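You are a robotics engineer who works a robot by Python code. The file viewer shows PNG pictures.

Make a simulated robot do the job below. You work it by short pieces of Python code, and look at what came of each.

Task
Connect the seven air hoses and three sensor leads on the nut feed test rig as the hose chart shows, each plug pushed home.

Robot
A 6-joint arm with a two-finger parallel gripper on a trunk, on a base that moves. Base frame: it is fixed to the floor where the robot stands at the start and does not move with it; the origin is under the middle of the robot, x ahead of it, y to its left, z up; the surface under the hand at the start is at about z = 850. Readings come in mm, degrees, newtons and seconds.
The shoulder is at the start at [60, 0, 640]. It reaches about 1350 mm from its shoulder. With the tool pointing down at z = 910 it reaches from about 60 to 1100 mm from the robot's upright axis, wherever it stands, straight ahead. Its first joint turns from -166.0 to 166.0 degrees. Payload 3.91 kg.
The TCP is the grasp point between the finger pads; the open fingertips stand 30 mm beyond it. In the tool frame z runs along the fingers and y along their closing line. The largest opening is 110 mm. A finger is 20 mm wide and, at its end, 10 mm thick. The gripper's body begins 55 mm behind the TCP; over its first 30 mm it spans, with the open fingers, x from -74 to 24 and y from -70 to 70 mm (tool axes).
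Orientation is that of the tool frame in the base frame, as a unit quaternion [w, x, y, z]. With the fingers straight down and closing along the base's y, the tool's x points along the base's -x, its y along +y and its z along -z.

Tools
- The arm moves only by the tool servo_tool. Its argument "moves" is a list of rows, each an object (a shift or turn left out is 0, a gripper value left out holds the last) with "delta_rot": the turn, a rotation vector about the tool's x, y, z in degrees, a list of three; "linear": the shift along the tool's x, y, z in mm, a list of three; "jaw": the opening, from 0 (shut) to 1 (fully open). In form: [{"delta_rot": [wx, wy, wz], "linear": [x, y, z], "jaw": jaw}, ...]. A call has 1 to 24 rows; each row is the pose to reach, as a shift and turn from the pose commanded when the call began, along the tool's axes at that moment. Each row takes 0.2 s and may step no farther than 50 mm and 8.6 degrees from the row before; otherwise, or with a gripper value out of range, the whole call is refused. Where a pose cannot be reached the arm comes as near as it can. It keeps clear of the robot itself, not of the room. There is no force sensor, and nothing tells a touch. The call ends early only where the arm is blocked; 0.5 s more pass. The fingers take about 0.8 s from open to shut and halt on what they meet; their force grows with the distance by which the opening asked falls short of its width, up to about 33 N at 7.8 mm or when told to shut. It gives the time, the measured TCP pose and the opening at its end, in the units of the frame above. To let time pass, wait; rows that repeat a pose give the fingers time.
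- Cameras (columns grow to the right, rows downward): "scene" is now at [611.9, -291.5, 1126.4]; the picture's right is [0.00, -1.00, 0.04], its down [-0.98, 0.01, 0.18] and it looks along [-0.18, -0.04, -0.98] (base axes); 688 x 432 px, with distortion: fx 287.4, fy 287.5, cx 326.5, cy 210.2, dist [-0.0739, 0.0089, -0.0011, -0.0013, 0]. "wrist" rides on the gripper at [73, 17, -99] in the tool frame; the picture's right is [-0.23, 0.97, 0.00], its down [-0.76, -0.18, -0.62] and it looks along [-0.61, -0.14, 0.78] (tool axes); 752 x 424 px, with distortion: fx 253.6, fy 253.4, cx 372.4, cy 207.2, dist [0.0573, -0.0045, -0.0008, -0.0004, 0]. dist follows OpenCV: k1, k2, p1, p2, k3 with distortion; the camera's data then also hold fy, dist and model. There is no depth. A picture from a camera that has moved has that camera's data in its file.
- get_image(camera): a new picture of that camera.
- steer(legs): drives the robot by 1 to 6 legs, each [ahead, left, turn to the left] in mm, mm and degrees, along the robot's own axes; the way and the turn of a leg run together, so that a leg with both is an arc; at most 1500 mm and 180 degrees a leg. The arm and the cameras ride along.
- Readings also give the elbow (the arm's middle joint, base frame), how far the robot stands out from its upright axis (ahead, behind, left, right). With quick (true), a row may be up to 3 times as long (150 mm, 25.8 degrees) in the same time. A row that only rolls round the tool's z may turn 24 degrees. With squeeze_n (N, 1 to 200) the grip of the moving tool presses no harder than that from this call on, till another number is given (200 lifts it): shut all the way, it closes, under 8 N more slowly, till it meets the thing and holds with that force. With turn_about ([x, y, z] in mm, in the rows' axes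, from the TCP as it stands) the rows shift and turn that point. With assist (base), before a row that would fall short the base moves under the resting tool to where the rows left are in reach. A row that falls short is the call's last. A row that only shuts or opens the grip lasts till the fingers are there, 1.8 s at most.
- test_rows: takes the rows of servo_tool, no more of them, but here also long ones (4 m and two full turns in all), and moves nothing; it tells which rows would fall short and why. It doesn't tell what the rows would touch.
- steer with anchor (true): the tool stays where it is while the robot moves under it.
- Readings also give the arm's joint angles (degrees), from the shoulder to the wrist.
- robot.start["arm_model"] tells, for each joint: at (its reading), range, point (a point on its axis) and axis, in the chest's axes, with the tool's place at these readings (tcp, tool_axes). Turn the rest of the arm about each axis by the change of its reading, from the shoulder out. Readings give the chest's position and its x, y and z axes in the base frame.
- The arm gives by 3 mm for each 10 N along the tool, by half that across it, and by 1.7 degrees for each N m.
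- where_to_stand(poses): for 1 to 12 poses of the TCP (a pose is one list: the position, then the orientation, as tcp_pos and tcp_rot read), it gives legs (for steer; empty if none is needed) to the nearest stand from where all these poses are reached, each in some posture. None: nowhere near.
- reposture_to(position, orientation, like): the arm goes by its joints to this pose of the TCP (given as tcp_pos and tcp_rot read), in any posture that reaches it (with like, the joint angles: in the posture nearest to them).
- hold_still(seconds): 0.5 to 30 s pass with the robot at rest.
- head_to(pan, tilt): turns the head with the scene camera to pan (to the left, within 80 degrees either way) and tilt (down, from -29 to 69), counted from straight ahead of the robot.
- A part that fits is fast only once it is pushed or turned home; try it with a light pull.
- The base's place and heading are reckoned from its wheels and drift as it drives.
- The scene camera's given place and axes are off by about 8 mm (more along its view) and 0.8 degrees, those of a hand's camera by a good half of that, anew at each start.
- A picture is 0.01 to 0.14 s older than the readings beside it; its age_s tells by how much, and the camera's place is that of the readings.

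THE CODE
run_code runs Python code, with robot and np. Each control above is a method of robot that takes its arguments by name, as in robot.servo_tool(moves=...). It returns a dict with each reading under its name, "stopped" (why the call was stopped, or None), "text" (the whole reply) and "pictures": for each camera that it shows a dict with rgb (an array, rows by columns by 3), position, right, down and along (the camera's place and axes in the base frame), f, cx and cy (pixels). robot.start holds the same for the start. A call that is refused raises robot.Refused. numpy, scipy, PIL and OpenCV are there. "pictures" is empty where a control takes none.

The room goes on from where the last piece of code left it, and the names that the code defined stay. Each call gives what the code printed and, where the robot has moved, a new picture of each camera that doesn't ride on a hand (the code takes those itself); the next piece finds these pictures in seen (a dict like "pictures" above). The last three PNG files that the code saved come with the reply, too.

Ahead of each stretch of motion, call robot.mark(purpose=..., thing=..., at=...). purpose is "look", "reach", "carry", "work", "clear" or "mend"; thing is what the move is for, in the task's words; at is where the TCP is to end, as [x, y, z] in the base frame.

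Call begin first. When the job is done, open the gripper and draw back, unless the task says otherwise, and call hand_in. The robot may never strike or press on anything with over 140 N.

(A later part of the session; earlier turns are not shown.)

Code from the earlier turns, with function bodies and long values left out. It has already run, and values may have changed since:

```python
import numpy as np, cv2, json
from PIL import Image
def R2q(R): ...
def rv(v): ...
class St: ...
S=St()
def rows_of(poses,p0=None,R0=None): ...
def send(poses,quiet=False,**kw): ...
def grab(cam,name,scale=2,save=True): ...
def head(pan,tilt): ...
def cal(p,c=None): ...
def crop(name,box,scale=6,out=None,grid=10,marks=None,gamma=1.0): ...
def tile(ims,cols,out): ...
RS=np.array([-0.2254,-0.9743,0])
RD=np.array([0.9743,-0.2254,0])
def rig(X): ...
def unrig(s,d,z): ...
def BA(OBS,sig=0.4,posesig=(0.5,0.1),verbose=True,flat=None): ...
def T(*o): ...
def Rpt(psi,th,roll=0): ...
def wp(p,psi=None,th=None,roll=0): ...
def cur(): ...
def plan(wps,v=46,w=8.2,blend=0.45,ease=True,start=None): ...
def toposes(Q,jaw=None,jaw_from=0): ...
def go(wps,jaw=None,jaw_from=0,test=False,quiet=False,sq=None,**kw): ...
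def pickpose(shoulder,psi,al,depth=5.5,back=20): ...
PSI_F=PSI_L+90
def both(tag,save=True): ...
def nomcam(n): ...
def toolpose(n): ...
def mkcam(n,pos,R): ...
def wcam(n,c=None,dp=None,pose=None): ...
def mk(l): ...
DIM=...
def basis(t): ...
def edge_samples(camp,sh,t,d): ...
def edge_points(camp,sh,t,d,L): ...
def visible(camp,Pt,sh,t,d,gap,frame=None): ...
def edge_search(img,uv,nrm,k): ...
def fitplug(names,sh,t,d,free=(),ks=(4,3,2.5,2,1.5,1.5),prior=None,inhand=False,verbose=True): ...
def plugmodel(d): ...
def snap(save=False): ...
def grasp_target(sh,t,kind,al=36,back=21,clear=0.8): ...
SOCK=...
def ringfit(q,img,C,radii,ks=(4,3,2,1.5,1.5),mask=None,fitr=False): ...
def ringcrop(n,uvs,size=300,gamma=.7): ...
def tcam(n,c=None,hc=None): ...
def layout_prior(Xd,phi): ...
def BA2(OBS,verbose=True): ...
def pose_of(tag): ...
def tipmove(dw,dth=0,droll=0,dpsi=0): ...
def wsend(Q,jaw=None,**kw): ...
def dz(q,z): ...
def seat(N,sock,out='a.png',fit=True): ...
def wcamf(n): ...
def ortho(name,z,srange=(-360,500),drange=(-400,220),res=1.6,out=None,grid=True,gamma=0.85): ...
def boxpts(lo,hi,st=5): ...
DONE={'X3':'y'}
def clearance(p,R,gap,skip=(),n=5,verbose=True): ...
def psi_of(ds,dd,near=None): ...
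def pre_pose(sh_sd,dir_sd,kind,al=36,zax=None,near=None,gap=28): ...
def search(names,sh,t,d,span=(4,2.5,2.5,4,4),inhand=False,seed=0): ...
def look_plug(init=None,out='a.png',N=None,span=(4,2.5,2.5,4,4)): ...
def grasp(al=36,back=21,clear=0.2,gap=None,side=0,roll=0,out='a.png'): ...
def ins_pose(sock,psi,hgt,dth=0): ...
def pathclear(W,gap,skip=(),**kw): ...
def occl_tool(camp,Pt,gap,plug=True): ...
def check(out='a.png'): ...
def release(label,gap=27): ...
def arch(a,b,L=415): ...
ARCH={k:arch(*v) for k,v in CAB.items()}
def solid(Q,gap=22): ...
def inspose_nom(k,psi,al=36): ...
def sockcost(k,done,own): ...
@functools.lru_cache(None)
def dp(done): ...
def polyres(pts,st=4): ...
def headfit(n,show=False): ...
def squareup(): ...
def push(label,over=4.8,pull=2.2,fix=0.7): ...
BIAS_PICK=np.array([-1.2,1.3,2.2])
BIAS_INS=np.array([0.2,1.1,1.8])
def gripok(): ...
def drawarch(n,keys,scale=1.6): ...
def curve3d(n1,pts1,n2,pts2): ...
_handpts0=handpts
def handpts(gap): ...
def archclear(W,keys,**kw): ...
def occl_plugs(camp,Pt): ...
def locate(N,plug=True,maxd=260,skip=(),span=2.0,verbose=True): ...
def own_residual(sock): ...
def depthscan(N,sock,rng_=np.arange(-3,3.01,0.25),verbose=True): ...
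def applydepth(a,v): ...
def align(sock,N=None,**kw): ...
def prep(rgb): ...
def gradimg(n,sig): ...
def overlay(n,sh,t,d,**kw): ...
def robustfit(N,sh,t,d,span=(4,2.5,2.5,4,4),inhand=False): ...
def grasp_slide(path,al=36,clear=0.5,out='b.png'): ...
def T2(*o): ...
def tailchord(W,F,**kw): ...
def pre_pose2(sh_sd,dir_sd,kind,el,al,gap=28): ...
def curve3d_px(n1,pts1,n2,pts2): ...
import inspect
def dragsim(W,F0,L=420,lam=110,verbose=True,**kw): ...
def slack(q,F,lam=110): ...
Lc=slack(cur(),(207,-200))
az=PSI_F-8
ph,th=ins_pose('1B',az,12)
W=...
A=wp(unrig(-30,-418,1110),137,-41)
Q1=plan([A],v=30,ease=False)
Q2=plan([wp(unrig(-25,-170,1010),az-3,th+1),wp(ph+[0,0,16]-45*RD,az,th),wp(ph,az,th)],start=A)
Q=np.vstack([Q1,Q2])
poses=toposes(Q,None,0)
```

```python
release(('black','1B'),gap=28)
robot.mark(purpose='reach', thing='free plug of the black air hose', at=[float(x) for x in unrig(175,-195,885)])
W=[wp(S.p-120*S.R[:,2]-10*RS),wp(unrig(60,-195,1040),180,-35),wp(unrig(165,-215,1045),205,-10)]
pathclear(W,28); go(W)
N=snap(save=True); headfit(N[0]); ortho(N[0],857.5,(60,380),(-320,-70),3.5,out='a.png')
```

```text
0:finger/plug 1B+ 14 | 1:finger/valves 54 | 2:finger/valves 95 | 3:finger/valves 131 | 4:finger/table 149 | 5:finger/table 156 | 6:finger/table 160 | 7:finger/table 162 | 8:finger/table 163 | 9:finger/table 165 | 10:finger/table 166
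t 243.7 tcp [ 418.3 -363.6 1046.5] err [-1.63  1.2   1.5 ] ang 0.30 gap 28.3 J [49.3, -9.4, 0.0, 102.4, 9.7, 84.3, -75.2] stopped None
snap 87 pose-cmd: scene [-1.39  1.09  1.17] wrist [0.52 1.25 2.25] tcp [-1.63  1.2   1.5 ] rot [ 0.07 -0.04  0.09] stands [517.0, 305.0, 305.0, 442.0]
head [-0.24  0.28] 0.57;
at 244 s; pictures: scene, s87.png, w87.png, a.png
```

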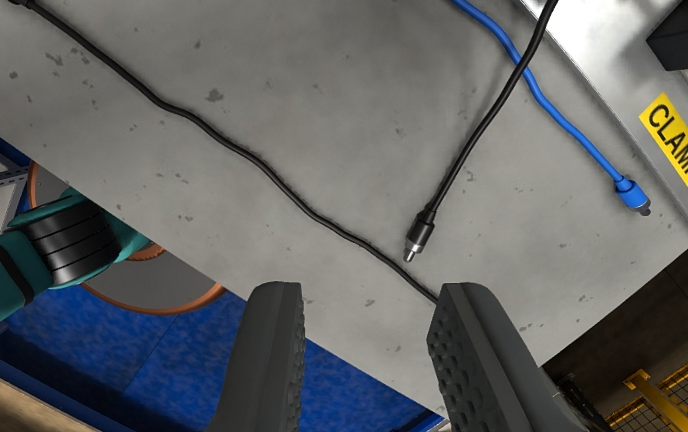

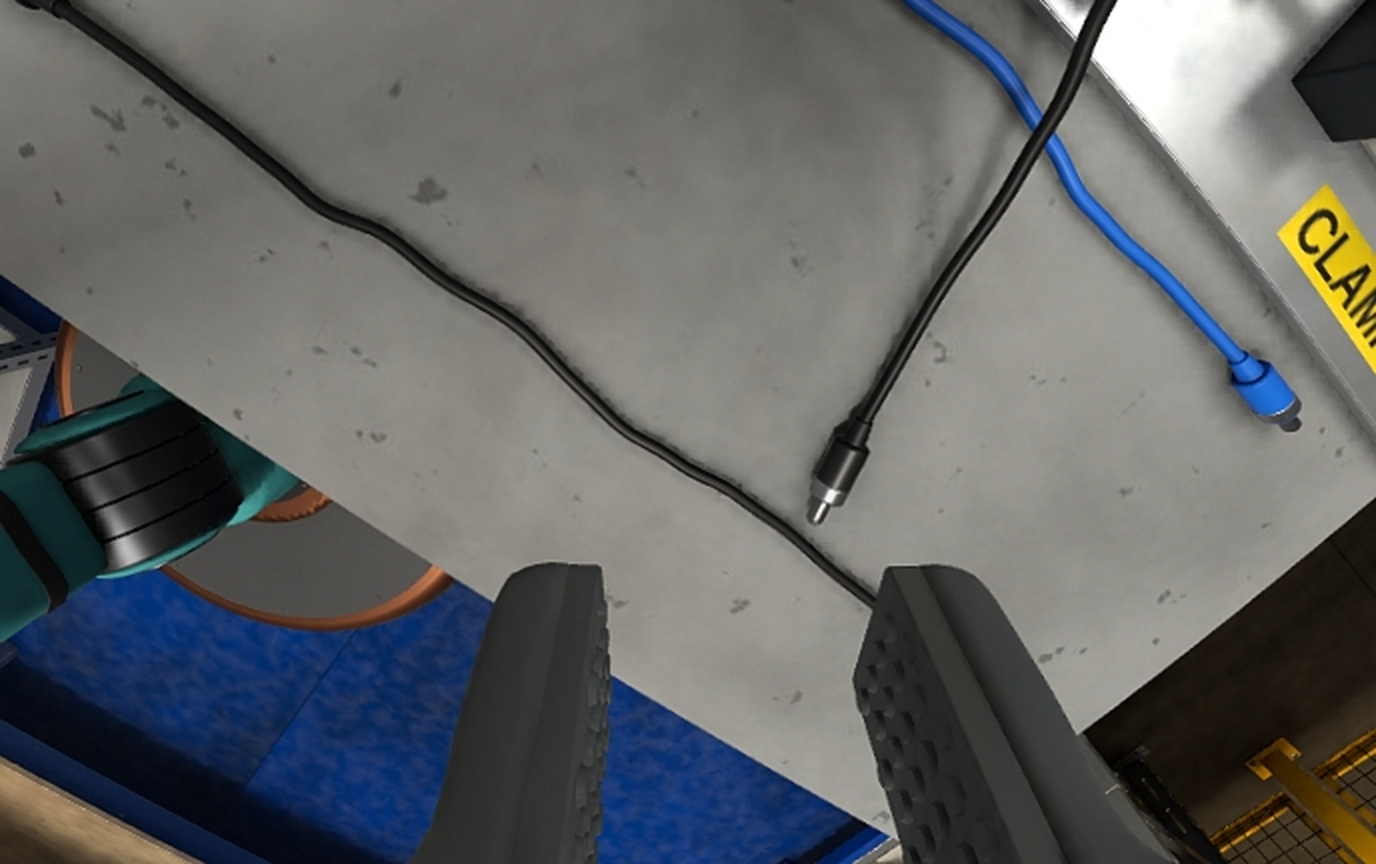

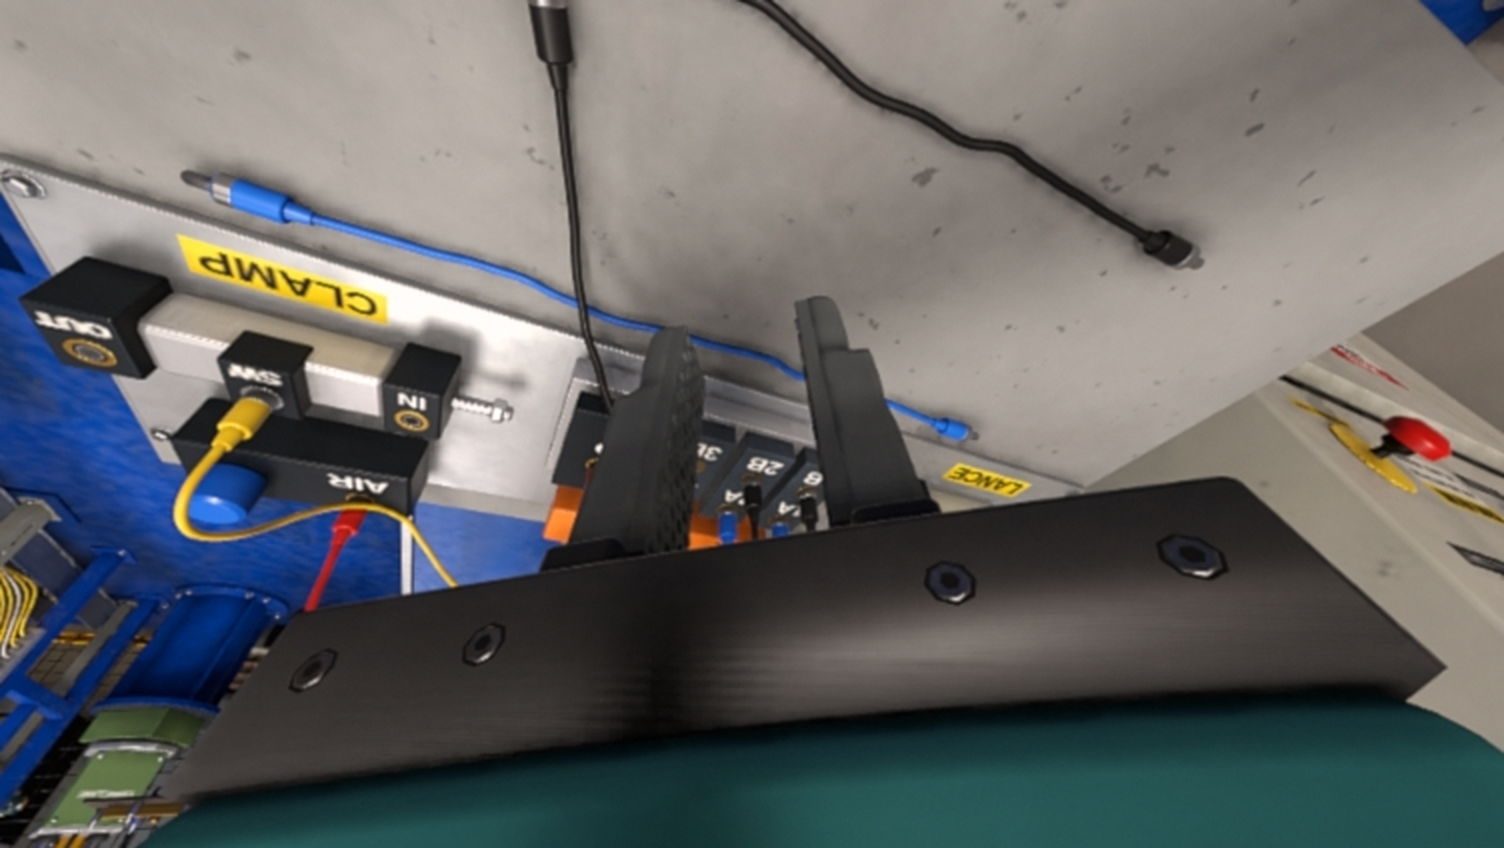

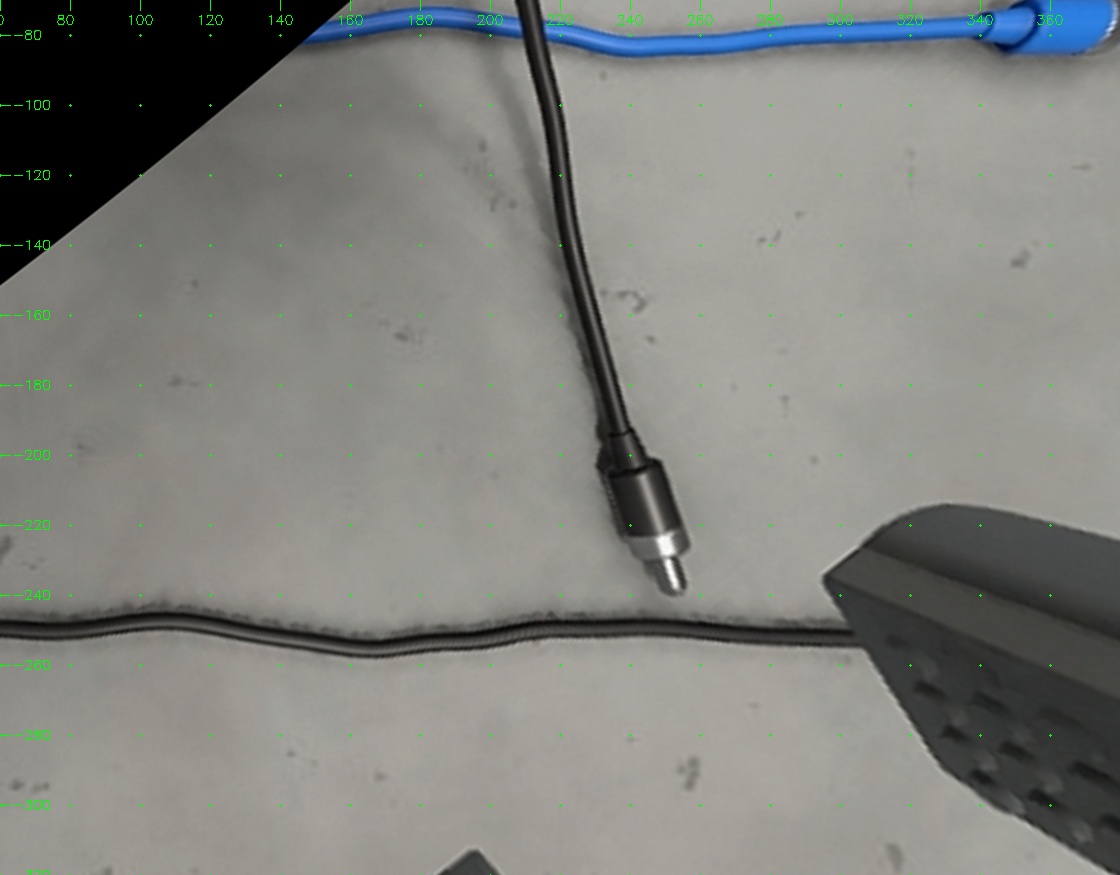

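```python
BIAS=BIAS_PICK
p,pre,psi=pre_pose((249.5,-228.5),(0.33,-0.94),'a',gap=26)
W=[wp(pre+[0,0,70],psi,24),wp(pre,psi,36)]
pathclear(W,26); archclear(W,['p','2b']); print(int(solid((ARCH['p']-p-BIAS)@Rpt(psi,36),14).min())); t=go(W,test=True)
cl=clearance(p,Rpt(psi,36),26,verbose=False)
if 'every row is in reach' in t['text'] and cl[1][0]>8:
    robot.mark(purpose='reach', thing='free plug of the black air hose', at=[float(x) for x in p])
    go(W,jaw=0.24); N=look_plug(span=(4,3,3,5,5))
```

```text
psi 186.3 finger/table 1  head/table 13  head/plate 27  head/mbase 32  head/Pblk 38
0:finger/table 159 | 1:finger/table 147 | 2:finger/table 134 | 3:finger/table 120 | 4:finger/table 104 | 5:finger/table 84 | 6:finger/table 48 | 7:finger/table 29
arch: {'p': [170, 120, 69, 51, 34], '2b': [212, 182, 136, 97, 94]}
39
8 rows; every row is in reach
t 245.8 tcp [ 431.2 -441.6  908.9] err [-0.95 -1.    2.05] ang 0.31 gap 26.3 J [41.1, 7.0, 0.0, 103.2, -25.6, 95.4, -43.8] stopped None
snap 88 pose-cmd: scene [-1.79 -0.08  2.79] wrist [-2.54  0.7   0.68] tcp [-0.95 -1.    2.05] rot [ 0.01 -0.14 -0.23] stands [623.0, 305.0, 305.0, 495.0]
head [-0.12 -0.02] 0.46; score 0.89 fit sh [ 4.59  2.14 66.99] t [0.809, -0.009, 0.588] pitch 36.0 yaw -0.5 med 0.20 {}
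world sh [ 248.67 -229.01  857.08] elev -0.1 psi 186.6
at 246 s; pictures: scene, a.png
```

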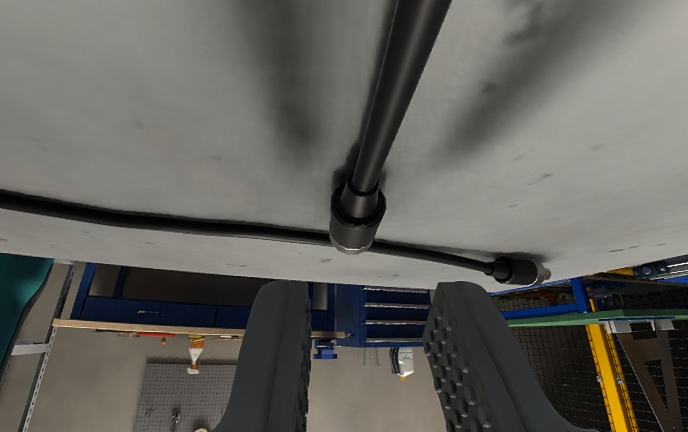

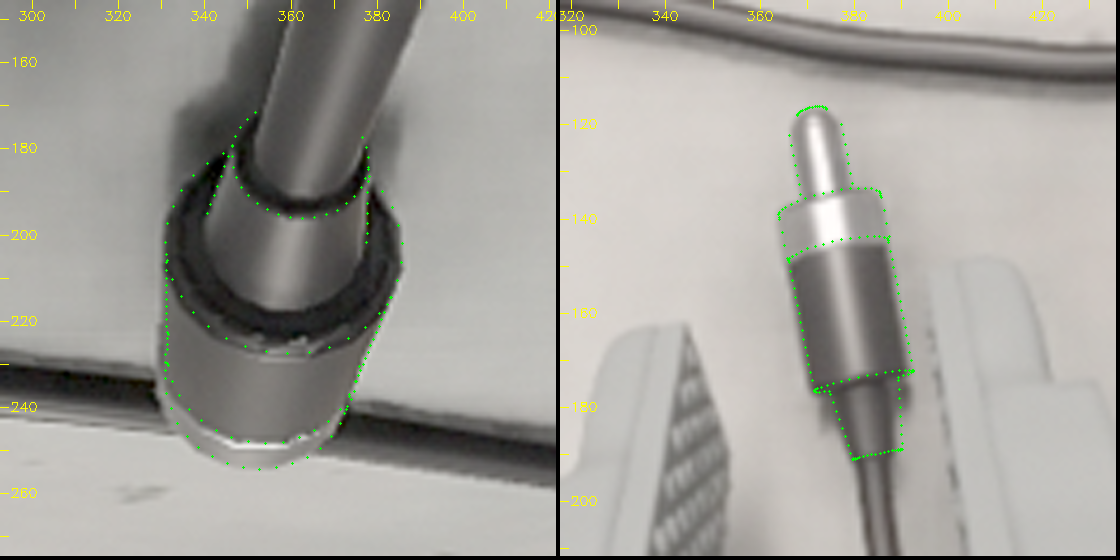

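```python
grasp(out='b.png',clear=0.3); print(gripok(), S.last['finger_gap'])
squareup(); BIAS=BIAS_INS
for az in (PSI_F-10,PSI_F,PSI_F+10):
    ph,th=ins_pose('LIN',az,12); print(az,th,rig(ph),end=' '); clearance(dz(ph,-24),Rpt(az,th),28)
    print({k:int(solid((ARCH[k]-dz(ph,-24)-BIAS)@Rpt(az,th),14).min()) for k in ('1a','x2','2a','2b')})
az=PSI_F+3; ph,th=ins_pose('LIN',az,12)
W=[wp(S.p+[0,0,75]-25*RS+10*RD,S.psi,28),wp(unrig(30,-200,1010),az+8,-20),wp(unrig(-105,-120,990),az,th+2),wp(ph+[0,0,16]-45*RD,az,th),wp(ph,az,th)]
pathclear(W,14); archclear(W,['1a','2b','x2','p']); print(tailchord(W,SOCK['1B']+[0,0,37])); t=go(W,test=True)
```

```text
t 247.5 tcp [ 420.  -438.8  881.1] err [0.59 0.77 2.45] ang 0.38 gap 13.5 J [41.6, 6.8, 0.0, 106.5, -26.1, 92.1, -43.6] stopped None
snap 89 pose-cmd: scene [-0.61  0.68  2.7 ] wrist [-0.3   1.99  1.65] tcp [0.59 0.77 2.45] rot [0.09 0.03 0.2 ] stands [612.0, 305.0, 305.0, 493.0]
head [-0.16  0.2 ] 0.43; score 0.87 fit sh [10.24 -0.51 39.37] t [0.778, -0.006, 0.628] pitch 38.9 yaw -0.3 med 0.15 {}
depth 5.4 back 21.6
True 13.5
156.97403438378234 -51.108219908613314 [-118.87   -2.84  952.64] finger/LANCE 7  finger/Lrod 18  finger/LSW 24  finger/plug LSW 32  finger/plug LSW+ 35
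{'1a': 22, 'x2': 7, '2a': 94, '2b': 35}
166.97403438378234 -51.108219908613314 [-114.67   -3.21  952.64] finger/LANCE 7  finger/Lrod 18  finger/LSW 28  finger/plug LSW 35  finger/plug LSW+ 37
{'1a': 30, 'x2': 13, '2a': 96, '2b': 28}
176.97403438378234 -51.108219908613314 [-110.46   -2.84  952.64] finger/LANCE 7  finger/Lrod 18  finger/LSW 33  finger/plug LSW 38  finger/plug LSW+ 41
{'1a': 28, 'x2': 21, '2a': 92, '2b': 21}
0:finger/table 25 | 1:finger/table 62 | 2:finger/table 81 | 3:finger/table 93 | 4:finger/table 103 | 5:finger/table 112 | 6:finger/table 118 | 7:finger/table 122 | 8:finger/table 124 | 9:finger/table 122 | 10:finger/valves 116 | 11:finger/LANCE 102 | 12:finger/LANCE 65 | 13:finger/LANCE 38 | 14:finger/LANCE 31
arch: {'1a': [160, 147, 159, 180, 174, 142, 77, 24, 24], '2b': [92, 95, 131, 149, 152, 142, 94, 34, 34], 'x2': [173, 171, 182, 206, 195, 156, 80, 24, 24], 'p': [49, 56, 115, 172, 211, 248, 254, 232, 232]}
[303, 278, 255, 234, 217, 203, 191, 180, 168, 156, 148, 142, 126, 117, 117]
15 rows; every row is in reach
at 248 s; pictures: scene, b.png
```

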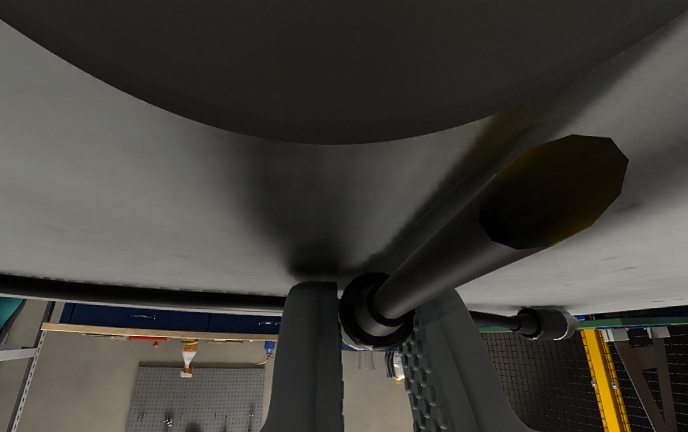

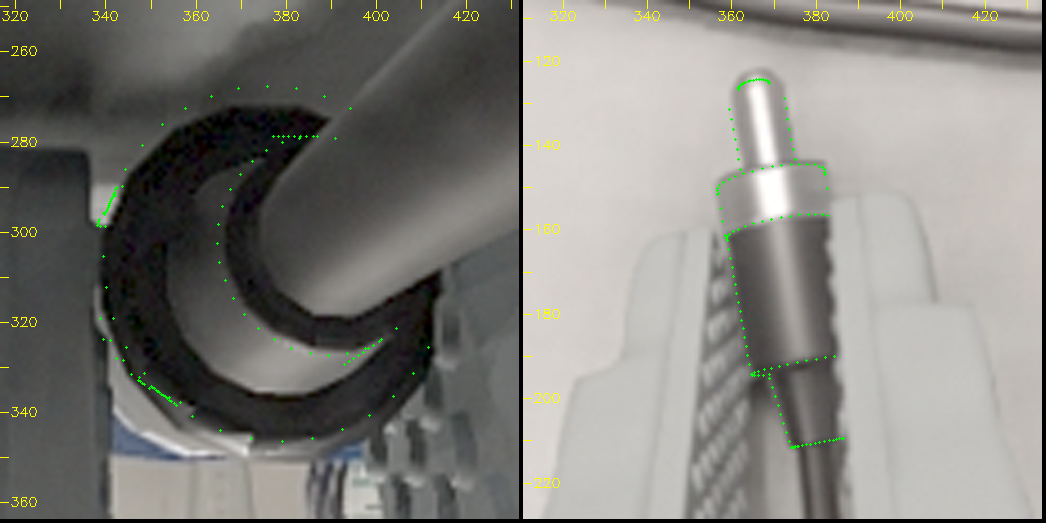

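```python
for pit in (34,36):
    sh,t,_=fitplug(S.N,np.array([11.5,0,37.3]),np.array([np.cos(np.radians(pit)),0,np.sin(np.radians(pit))]),DIM['a'],inhand=True,ks=(2,1.5,1.5))
tile([overlay(n,sh,t,DIM['a'],size=520,pad=18,inhand=True) for n in S.N],2,'b.png')
```

```text
fit sh [11.9   0.49 37.16] t [0.828, 0.014, 0.561] pitch 34.1 yaw 0.8 med 0.47 {}
fit sh [12.09  0.63 37.24] t [0.826, 0.023, 0.564] pitch 34.3 yaw 1.3 med 0.46 {}
at 248 s; pictures: b.png
```

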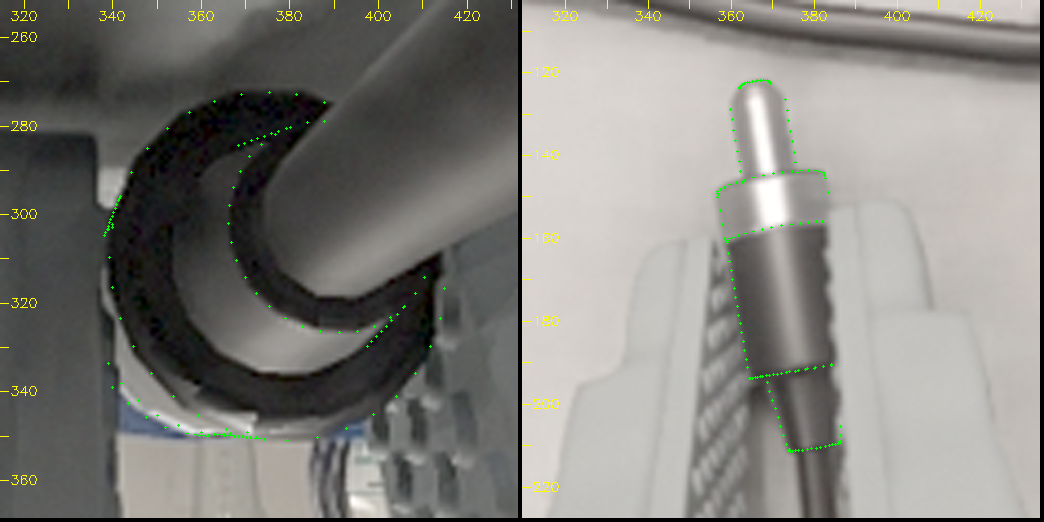

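```python
S.sh,S.t=sh.copy(),t.copy(); squareup()
az=PSI_F+3; ph,th=ins_pose('LIN',az,12)
W=[wp(S.p+[0,0,75]-25*RS+10*RD,S.psi,28),wp(unrig(30,-205,1010),az+8,-20),wp(unrig(-105,-125,990),az,th+2),wp(ph+[0,0,16]-45*RD,az,th),wp(ph,az,th)]
t=go(W,test=True)
if 'every row is in reach' in t['text']:
    robot.mark(purpose='carry', thing='black air hose plug to LANCE IN', at=[float(x) for x in ph])
    go(W); align('LIN'); N=snap(save=True)
```

```text
15 rows; every row is in reach
t 251.0 tcp [ 687.4 -140.5  952.3] err [-1.93  0.85  1.36] ang 0.30 gap 13.4 J [13.3, -9.6, 0.0, 121.6, 11.9, 12.3, -13.6] stopped None
snap 90 pose-cmd: scene [-1.84  2.06  1.11] wrist [-0.63  2.92  3.42] tcp [-1.93  0.85  1.36] rot [-0.28 -0.22 -0.14] stands [720.0, 305.0, 305.0, 305.0]
head [0.1 0. ] 0.41; score 0.95 fit sh [12.44  0.46 36.67] t [0.836, 0.008, 0.549] pitch 33.3 yaw 0.5 med 0.15 {}
locate [-0.3   0.15 -0.59  0.06 -0.12  0.  ] sd [0.18 0.21 0.16] s:1A/48 s:1B/40 s:LSW/50 s:LOUT/15 s:X1/51 s:GIN/48 s:GSW/51 s:GOUT/48 w:1A/48 w:1B/48 w:2B/35 w:LIN/144 w:LSW/51 w:LOUT/49 w:GIN/22 w:GSW/52
tip-socket (s,d,z) [-0.57 -2.77 11.76] axis lean (s,d) [ 0.07 -0.68] real-cmd [-1.77  2.09  1.37]
depth scan {'1A': (0.0, 0.58), '1B': (0.0, 0.65), 'LSW': (0.75, 0.6), 'LOUT': (0.75, 0.69), 'GIN': (-0.25, 0.66), 'GSW': (-1.0, 0.69)}
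snap 91 pose-cmd: scene [-1.84  2.06  1.11] wrist [-0.63  2.92  3.42] tcp [-1.93  0.85  1.36] rot [-0.28 -0.22 -0.14] stands [720.0, 305.0, 305.0, 305.0]
at 251 s; pictures: scene, a.png, s91.png, w91.png
```

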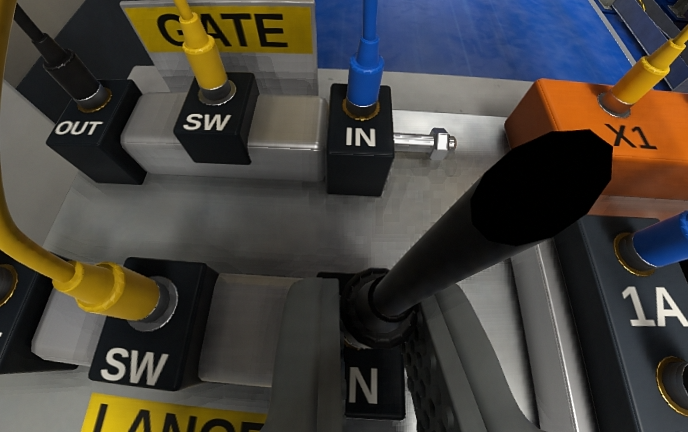

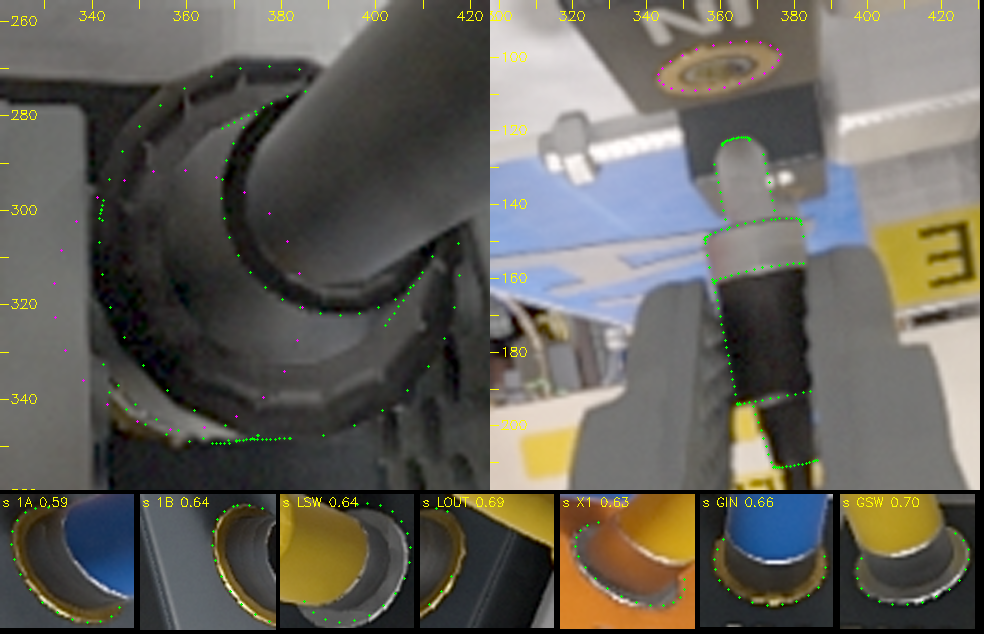

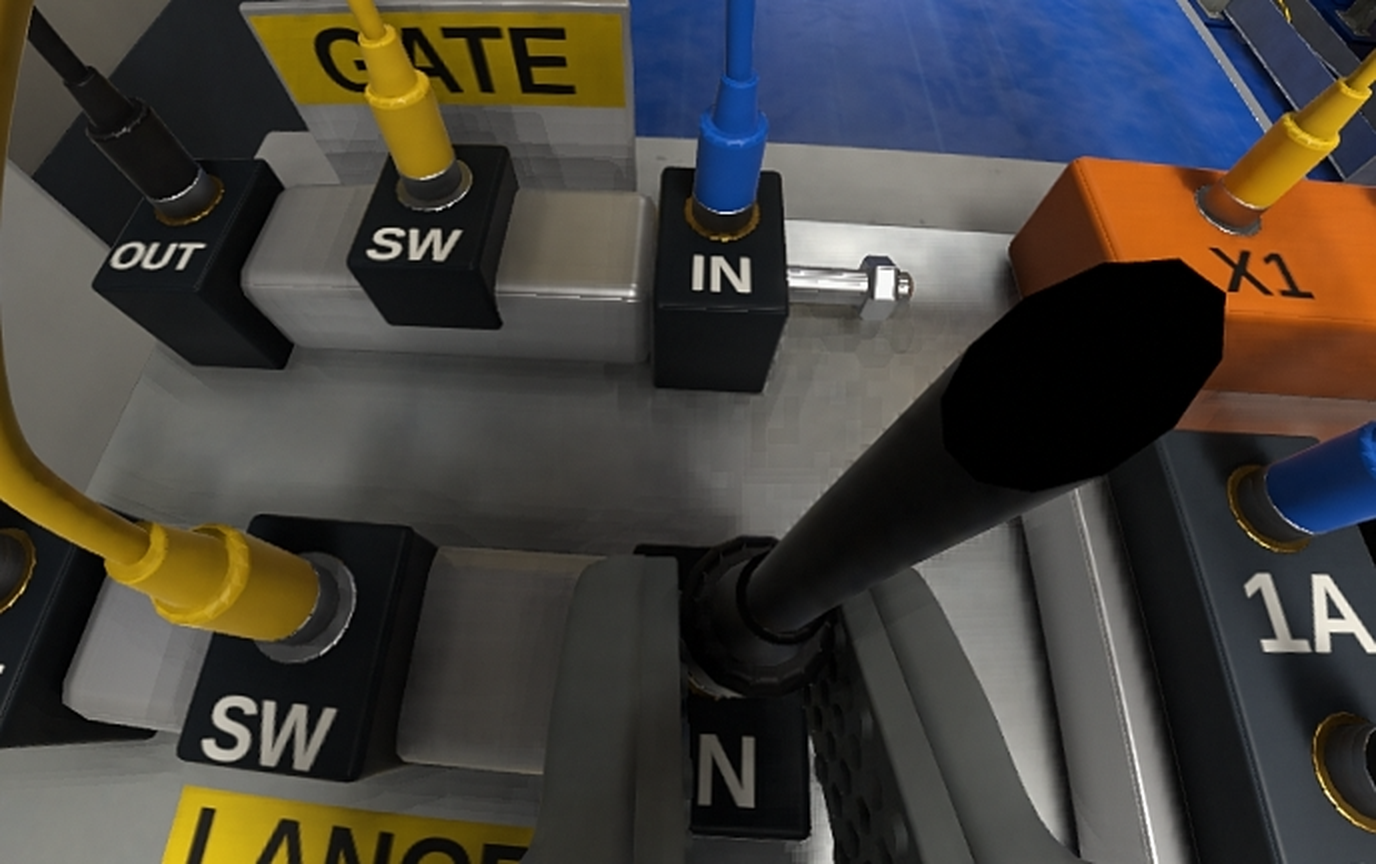

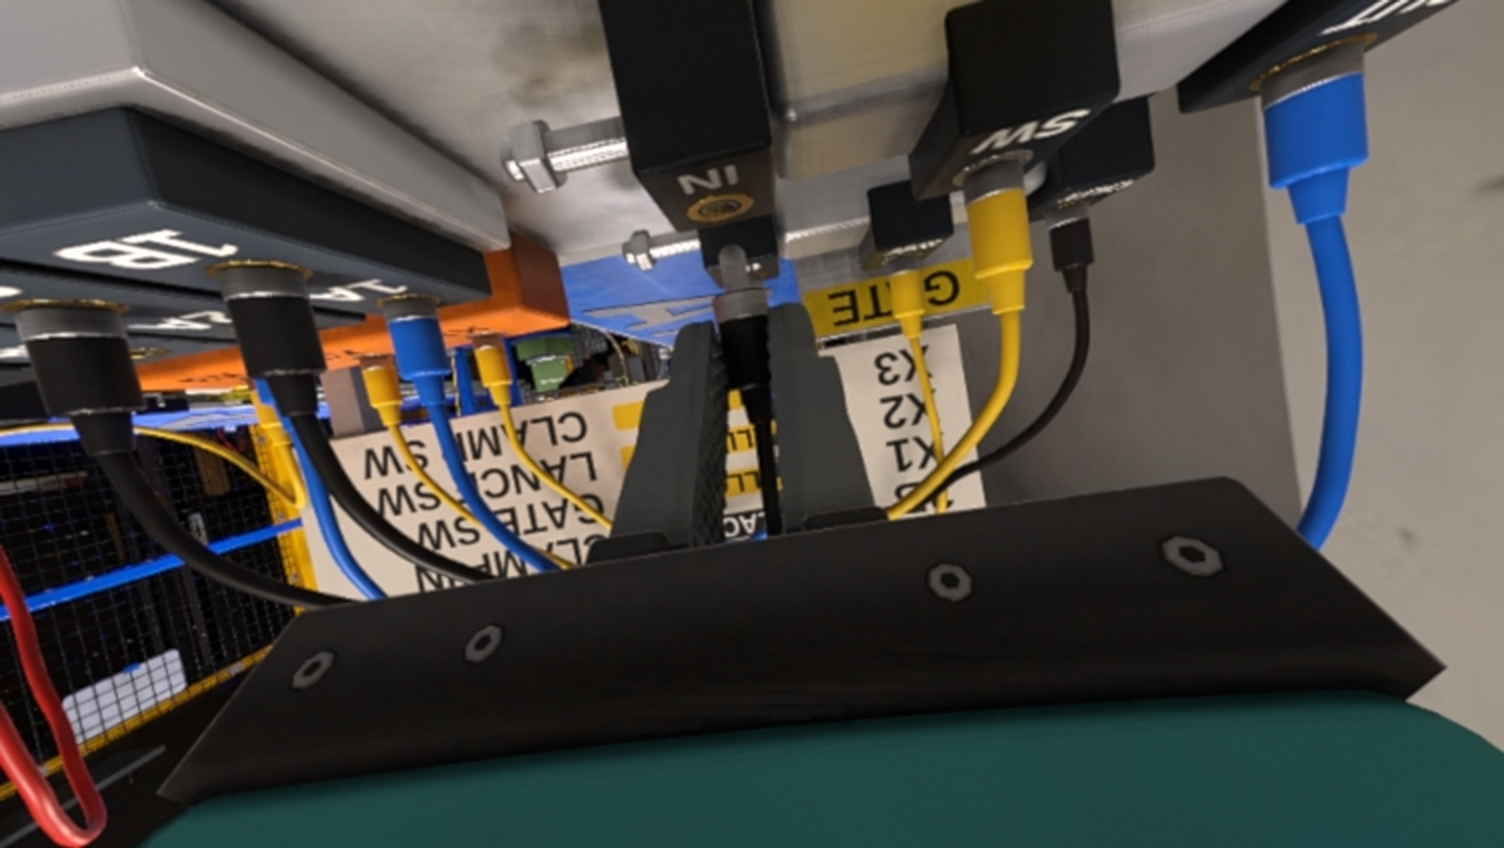

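```python
applydepth(0.35,S.v); print(push(('black','LANCE IN')))
```

```text
offset now [-0.55 -2.44 11.65]
entry: z lag 1.2; push: z lag 4.0 of 4.8; pull: z lag -2.2 of -2.2
snap 92 pose-cmd: scene [-1.74  1.77 -1.47] wrist [-2.16  2.28  0.14] tcp [-1.66  1.79 -0.94] rot [-0.16  0.46 -0.03] stands [722.0, 305.0, 305.0, 305.0]
head [0.14 0.06] 0.42; fit sh [12.47  0.37 37.16] t [0.83, -0.001, 0.557] pitch 33.9 yaw -0.0 med 0.31 {}
locate [ 0.64  0.5  -0.13 -0.01 -0.05 -0.1 ] sd [0.25 0.36 0.32] s:1A/23 s:LSW/49 s:X1/51 s:GIN/48 s:GSW/50 s:GOUT/48
shoulder-face [-0.49  0.21 -0.21] slip in hand 0.3
True
at 254 s; pictures: scene, a.png
```

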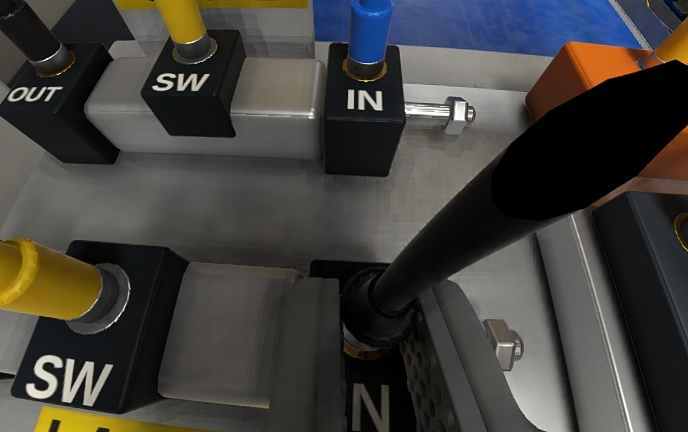

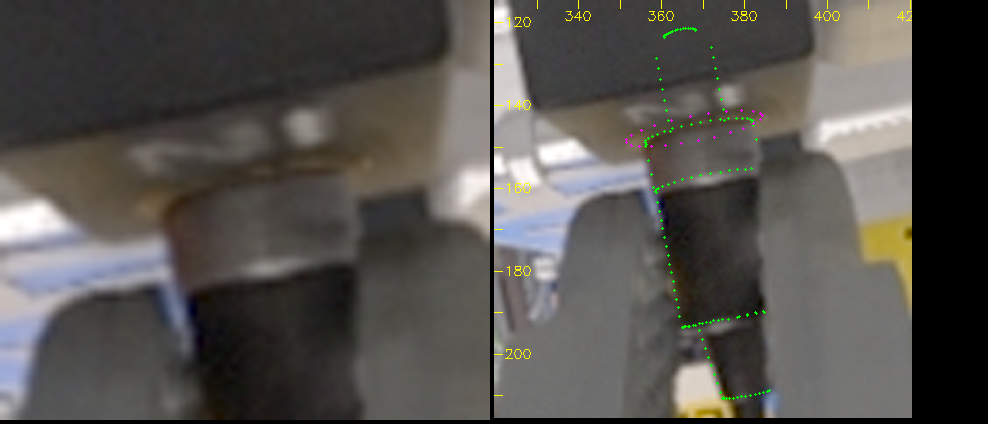

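```python
BIAS=BIAS_PICK; DONE['LIN']='a'
for dl in (0,6,10,14):
    print('left',dl,end=' '); p,pre,psi=pre_pose((-119,-77),(-np.cos(np.radians(dl)),np.sin(np.radians(dl))),'a',gap=24)
    print('        ',{k:int(solid((ARCH[k]-p-BIAS)@Rpt(psi,36),14).min()) for k in ('p','2b','1b','1a')})
for dl in (0,6):
    print('right',dl,end=' '); p,pre,psi=pre_pose((375,-77),(np.cos(np.radians(dl)),np.sin(np.radians(dl))),'a',gap=24)
    print('        ',{k:int(solid((ARCH[k]-p-BIAS)@Rpt(psi,36),14).min()) for k in ('p','2b','x3')})
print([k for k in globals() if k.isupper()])
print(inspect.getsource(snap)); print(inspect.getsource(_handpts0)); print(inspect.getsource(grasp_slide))
```

```text
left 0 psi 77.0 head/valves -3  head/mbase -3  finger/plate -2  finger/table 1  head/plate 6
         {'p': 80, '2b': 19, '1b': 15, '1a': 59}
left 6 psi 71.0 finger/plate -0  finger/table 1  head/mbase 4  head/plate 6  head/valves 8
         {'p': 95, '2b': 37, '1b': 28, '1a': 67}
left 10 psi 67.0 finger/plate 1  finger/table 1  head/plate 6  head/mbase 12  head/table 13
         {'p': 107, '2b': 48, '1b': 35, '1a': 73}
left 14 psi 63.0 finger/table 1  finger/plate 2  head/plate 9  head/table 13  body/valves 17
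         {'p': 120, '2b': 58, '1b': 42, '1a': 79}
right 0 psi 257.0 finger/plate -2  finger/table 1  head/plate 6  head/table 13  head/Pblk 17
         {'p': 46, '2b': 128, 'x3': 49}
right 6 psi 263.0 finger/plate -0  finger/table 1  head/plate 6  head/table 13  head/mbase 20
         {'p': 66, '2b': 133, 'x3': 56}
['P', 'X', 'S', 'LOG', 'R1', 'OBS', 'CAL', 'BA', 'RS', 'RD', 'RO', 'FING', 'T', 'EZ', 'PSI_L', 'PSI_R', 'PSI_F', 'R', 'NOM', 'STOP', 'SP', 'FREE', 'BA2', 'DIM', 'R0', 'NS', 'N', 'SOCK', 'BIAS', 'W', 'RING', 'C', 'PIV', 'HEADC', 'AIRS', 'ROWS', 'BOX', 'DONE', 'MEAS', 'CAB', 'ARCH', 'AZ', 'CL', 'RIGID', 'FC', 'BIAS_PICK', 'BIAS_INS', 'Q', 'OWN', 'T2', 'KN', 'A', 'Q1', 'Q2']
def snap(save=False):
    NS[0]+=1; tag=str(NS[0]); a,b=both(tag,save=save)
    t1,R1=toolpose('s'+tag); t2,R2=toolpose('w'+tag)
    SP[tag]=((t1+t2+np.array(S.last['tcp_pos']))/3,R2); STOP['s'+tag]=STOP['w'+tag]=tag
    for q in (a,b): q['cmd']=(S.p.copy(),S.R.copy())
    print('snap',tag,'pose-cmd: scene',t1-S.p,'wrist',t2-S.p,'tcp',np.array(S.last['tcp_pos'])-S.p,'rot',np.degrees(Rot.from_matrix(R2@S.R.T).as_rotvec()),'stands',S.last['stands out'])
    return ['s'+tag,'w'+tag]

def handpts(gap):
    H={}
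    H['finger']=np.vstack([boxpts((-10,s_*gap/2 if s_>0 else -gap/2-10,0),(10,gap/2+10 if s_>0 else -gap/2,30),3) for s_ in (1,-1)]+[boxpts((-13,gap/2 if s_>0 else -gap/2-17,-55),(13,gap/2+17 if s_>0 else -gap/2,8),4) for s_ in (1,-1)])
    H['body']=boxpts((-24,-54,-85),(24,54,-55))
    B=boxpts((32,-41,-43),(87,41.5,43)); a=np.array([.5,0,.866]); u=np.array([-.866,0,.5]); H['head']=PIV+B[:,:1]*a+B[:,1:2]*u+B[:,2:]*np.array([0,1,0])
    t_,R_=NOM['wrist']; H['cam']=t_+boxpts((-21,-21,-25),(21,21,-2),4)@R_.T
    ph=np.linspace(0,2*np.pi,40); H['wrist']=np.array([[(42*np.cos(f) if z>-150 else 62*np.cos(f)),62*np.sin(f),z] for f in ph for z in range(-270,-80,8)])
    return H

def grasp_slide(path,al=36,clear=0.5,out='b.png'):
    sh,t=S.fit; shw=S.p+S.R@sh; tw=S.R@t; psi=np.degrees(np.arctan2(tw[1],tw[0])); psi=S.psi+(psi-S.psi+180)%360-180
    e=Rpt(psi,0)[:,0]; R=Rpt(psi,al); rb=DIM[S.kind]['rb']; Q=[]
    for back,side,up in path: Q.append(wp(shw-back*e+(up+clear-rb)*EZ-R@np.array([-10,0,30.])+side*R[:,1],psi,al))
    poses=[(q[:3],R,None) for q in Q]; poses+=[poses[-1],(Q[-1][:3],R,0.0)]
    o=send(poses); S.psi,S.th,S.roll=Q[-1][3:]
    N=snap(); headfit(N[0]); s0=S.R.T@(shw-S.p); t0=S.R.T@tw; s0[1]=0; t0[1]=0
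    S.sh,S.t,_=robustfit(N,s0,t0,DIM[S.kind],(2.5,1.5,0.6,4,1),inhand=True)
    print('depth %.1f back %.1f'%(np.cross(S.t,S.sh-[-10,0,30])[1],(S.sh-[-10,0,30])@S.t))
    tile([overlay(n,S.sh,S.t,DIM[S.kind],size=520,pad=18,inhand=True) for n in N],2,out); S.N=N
at 254 s; pictures: none, as the robot has not moved
```

```python
ortho('w81',857.3,(-150,10),(-140,-20),7,out='a.png')
ortho('w87',857.3,(280,440),(-120,0),7,out='b.png')
ortho('w70',857.3,(300,460),(-150,-30),7,out='c.png')
```

```text
at 254 s; pictures: a.png, b.png, c.png
```

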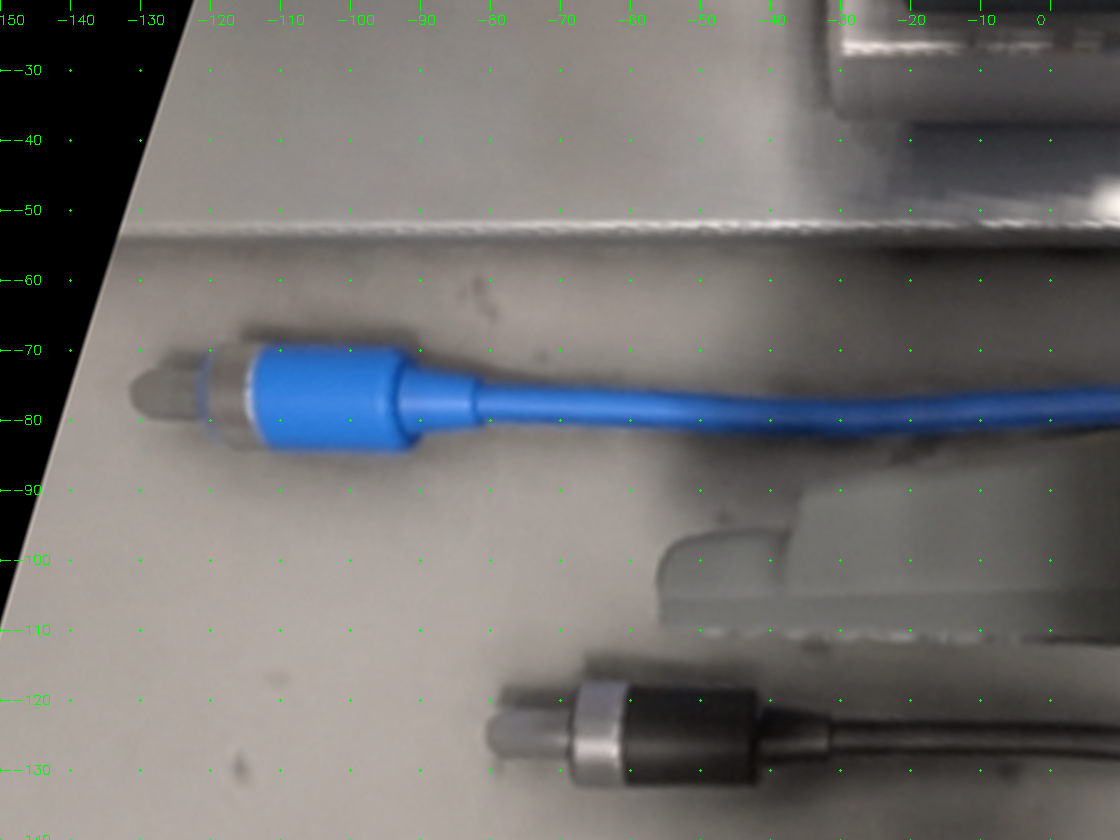

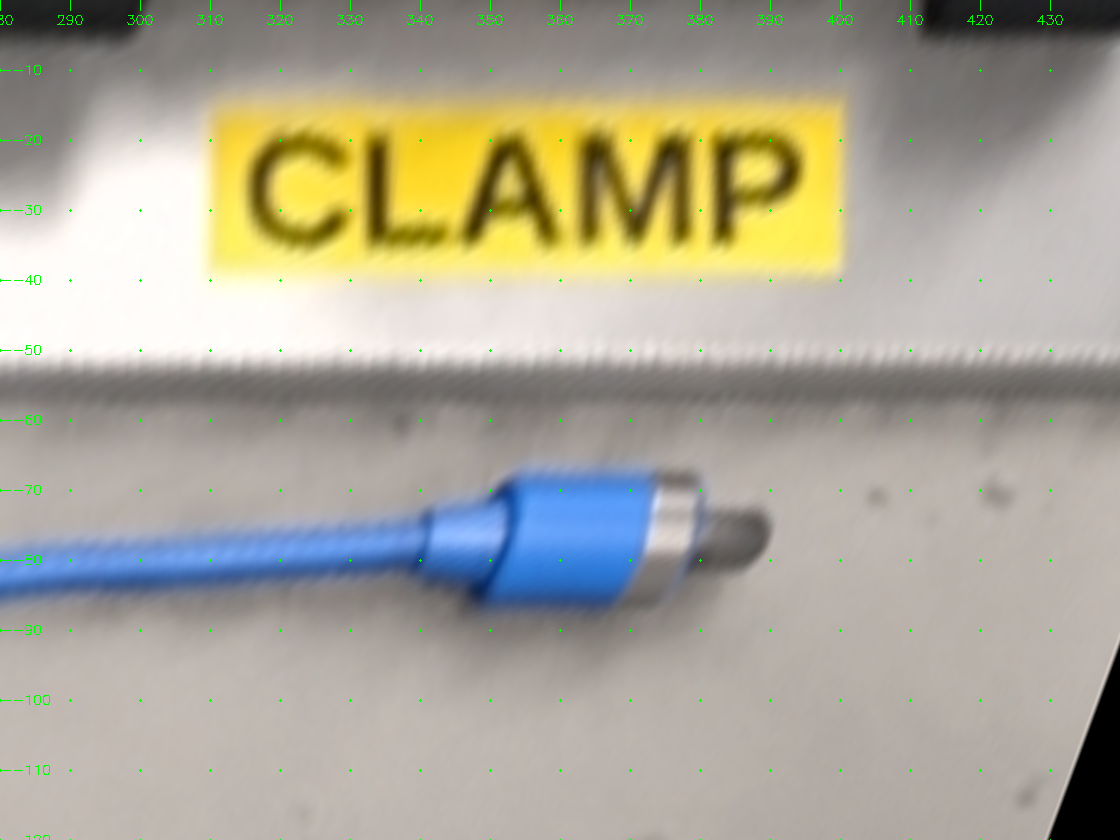

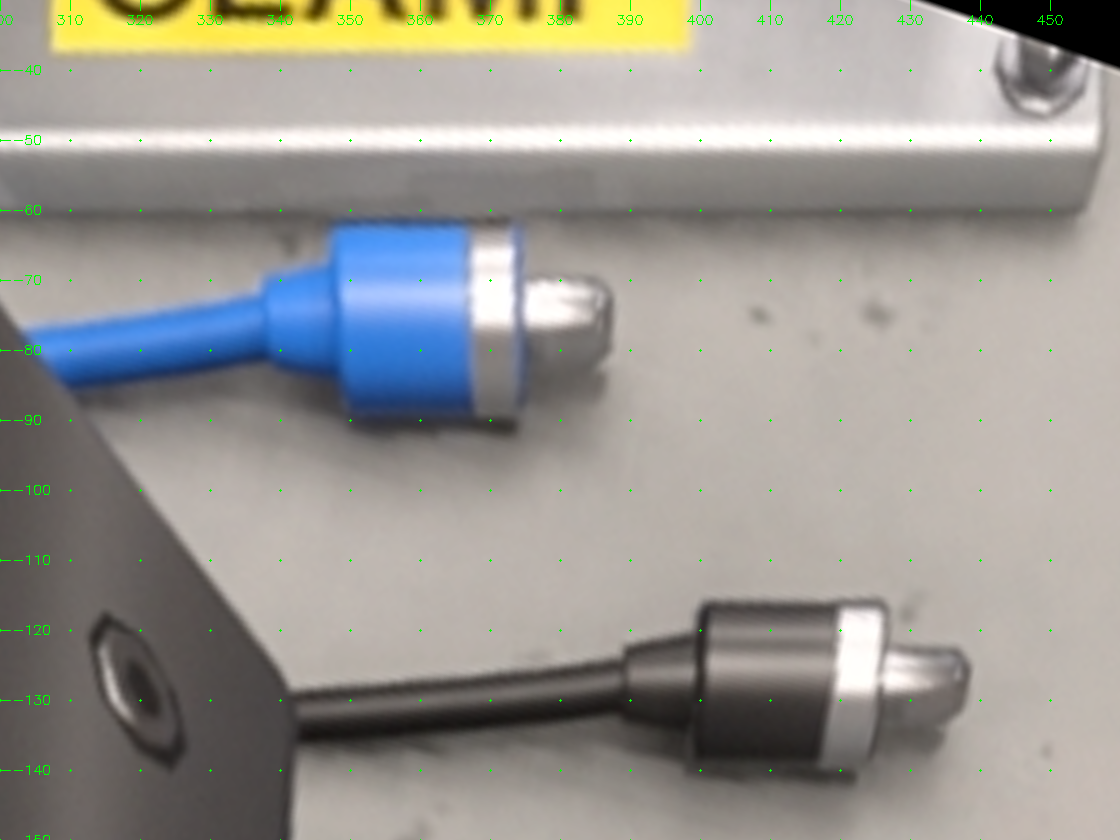

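```python
src=inspect.getsource(grasp).replace("roll=0,out='a.png'","roll=0,out='a.png',dpsi=0").replace("psi=S.psi+(psi-S.psi+180)%360-180","psi=S.psi+(psi-S.psi+180)%360-180+dpsi").replace("t0[1]=0","t0[1]=0; t0/=np.linalg.norm(t0)").replace('def grasp(','def grasp_d(')
exec(src)
BIAS=BIAS_PICK
p,pre,psi=pre_pose((-119,-74.5),(-np.cos(np.radians(10)),np.sin(np.radians(10))),'a',gap=24)
S.exp=(unrig(-119.3,-76.5,857.6),Rpt(psi_of(-1,0.015),0)[:,0])
W=[wp(S.p-115*S.R[:,2]-10*RS),wp(unrig(-105,-170,1015),120,-10),wp(pre+[0,0,55]-25*RD,psi,28),wp(pre,psi,36)]
pathclear(W,28); archclear(W,['1a','1b','2b']); t=go(W,test=True); print(rig(p),rig(pre))
if 'every row is in reach' in t['text']:
    release(('black','LANCE IN'),gap=28)
    robot.mark(purpose='reach', thing='blue air hose plug for port 3A', at=[float(x) for x in p])
    go(W,jaw=0.215,jaw_from=4)
    N=look_plug(span=(4,3,3,5,5)); Image.fromarray(drawarch(N[1],[],1.6)).save('b.png'); print(S.last['finger_gap'])
```

```text
psi 67.0 finger/plate -1  finger/table 1  head/plate 6  head/mbase 10  head/valves 12
0:finger/plug LIN+ 15 | 1:finger/plug LIN+ 57 | 2:finger/plug LIN+ 93 | 3:finger/plug LIN+ 109 | 4:finger/plug LIN+ 119 | 5:finger/table 125 | 6:wrist/wall 122 | 7:wrist/wall 124 | 8:finger/table 129 | 9:finger/table 128 | 10:finger/table 126 | 11:finger/table 124 | 12:finger/table 119 | 13:finger/table 113 | 14:head/plug 1B+ 101 | 15:head/plug 1B+ 91 | 16:head/plug 1B+ 82 | 17:head/valves 68 | 18:head/valves 33 | 19:head/valves 17
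arch: {'1a': [53, 102, 109, 111, 113, 113, 116, 115, 104, 82, 74], '1b': [15, 86, 101, 96, 85, 69, 63, 65, 62, 42, 33], '2b': [55, 121, 148, 149, 138, 123, 106, 90, 83, 66, 55]}
20 rows; every row is in reach
[-87.93 -78.35 879.05] [-75.2  -80.59 906.85]
t 259.5 tcp [ 603.9 -161.   908.1] err [-1.13  0.08  1.25] ang 0.35 gap 23.5 J [28.7, -0.8, 0.0, 112.2, 36.9, 76.0, 72.5] stopped None
snap 93 pose-cmd: scene [-0.72  0.49  1.61] wrist [-1.11  0.3   0.14] tcp [-1.13  0.08  1.25] rot [-0.2   0.28  0.22] stands [651.0, 305.0, 305.0, 346.0]
head [0.   0.22] 0.72; score 0.91 fit sh [ 5.39 -2.05 65.63] t [0.806, -0.146, 0.573] pitch 35.4 yaw -8.4 med 0.32 {}
world sh [-117.69  -76.54  857.71] elev 0.3 psi 75.6
23.5
at 260 s; pictures: scene, a.png, b.png
```

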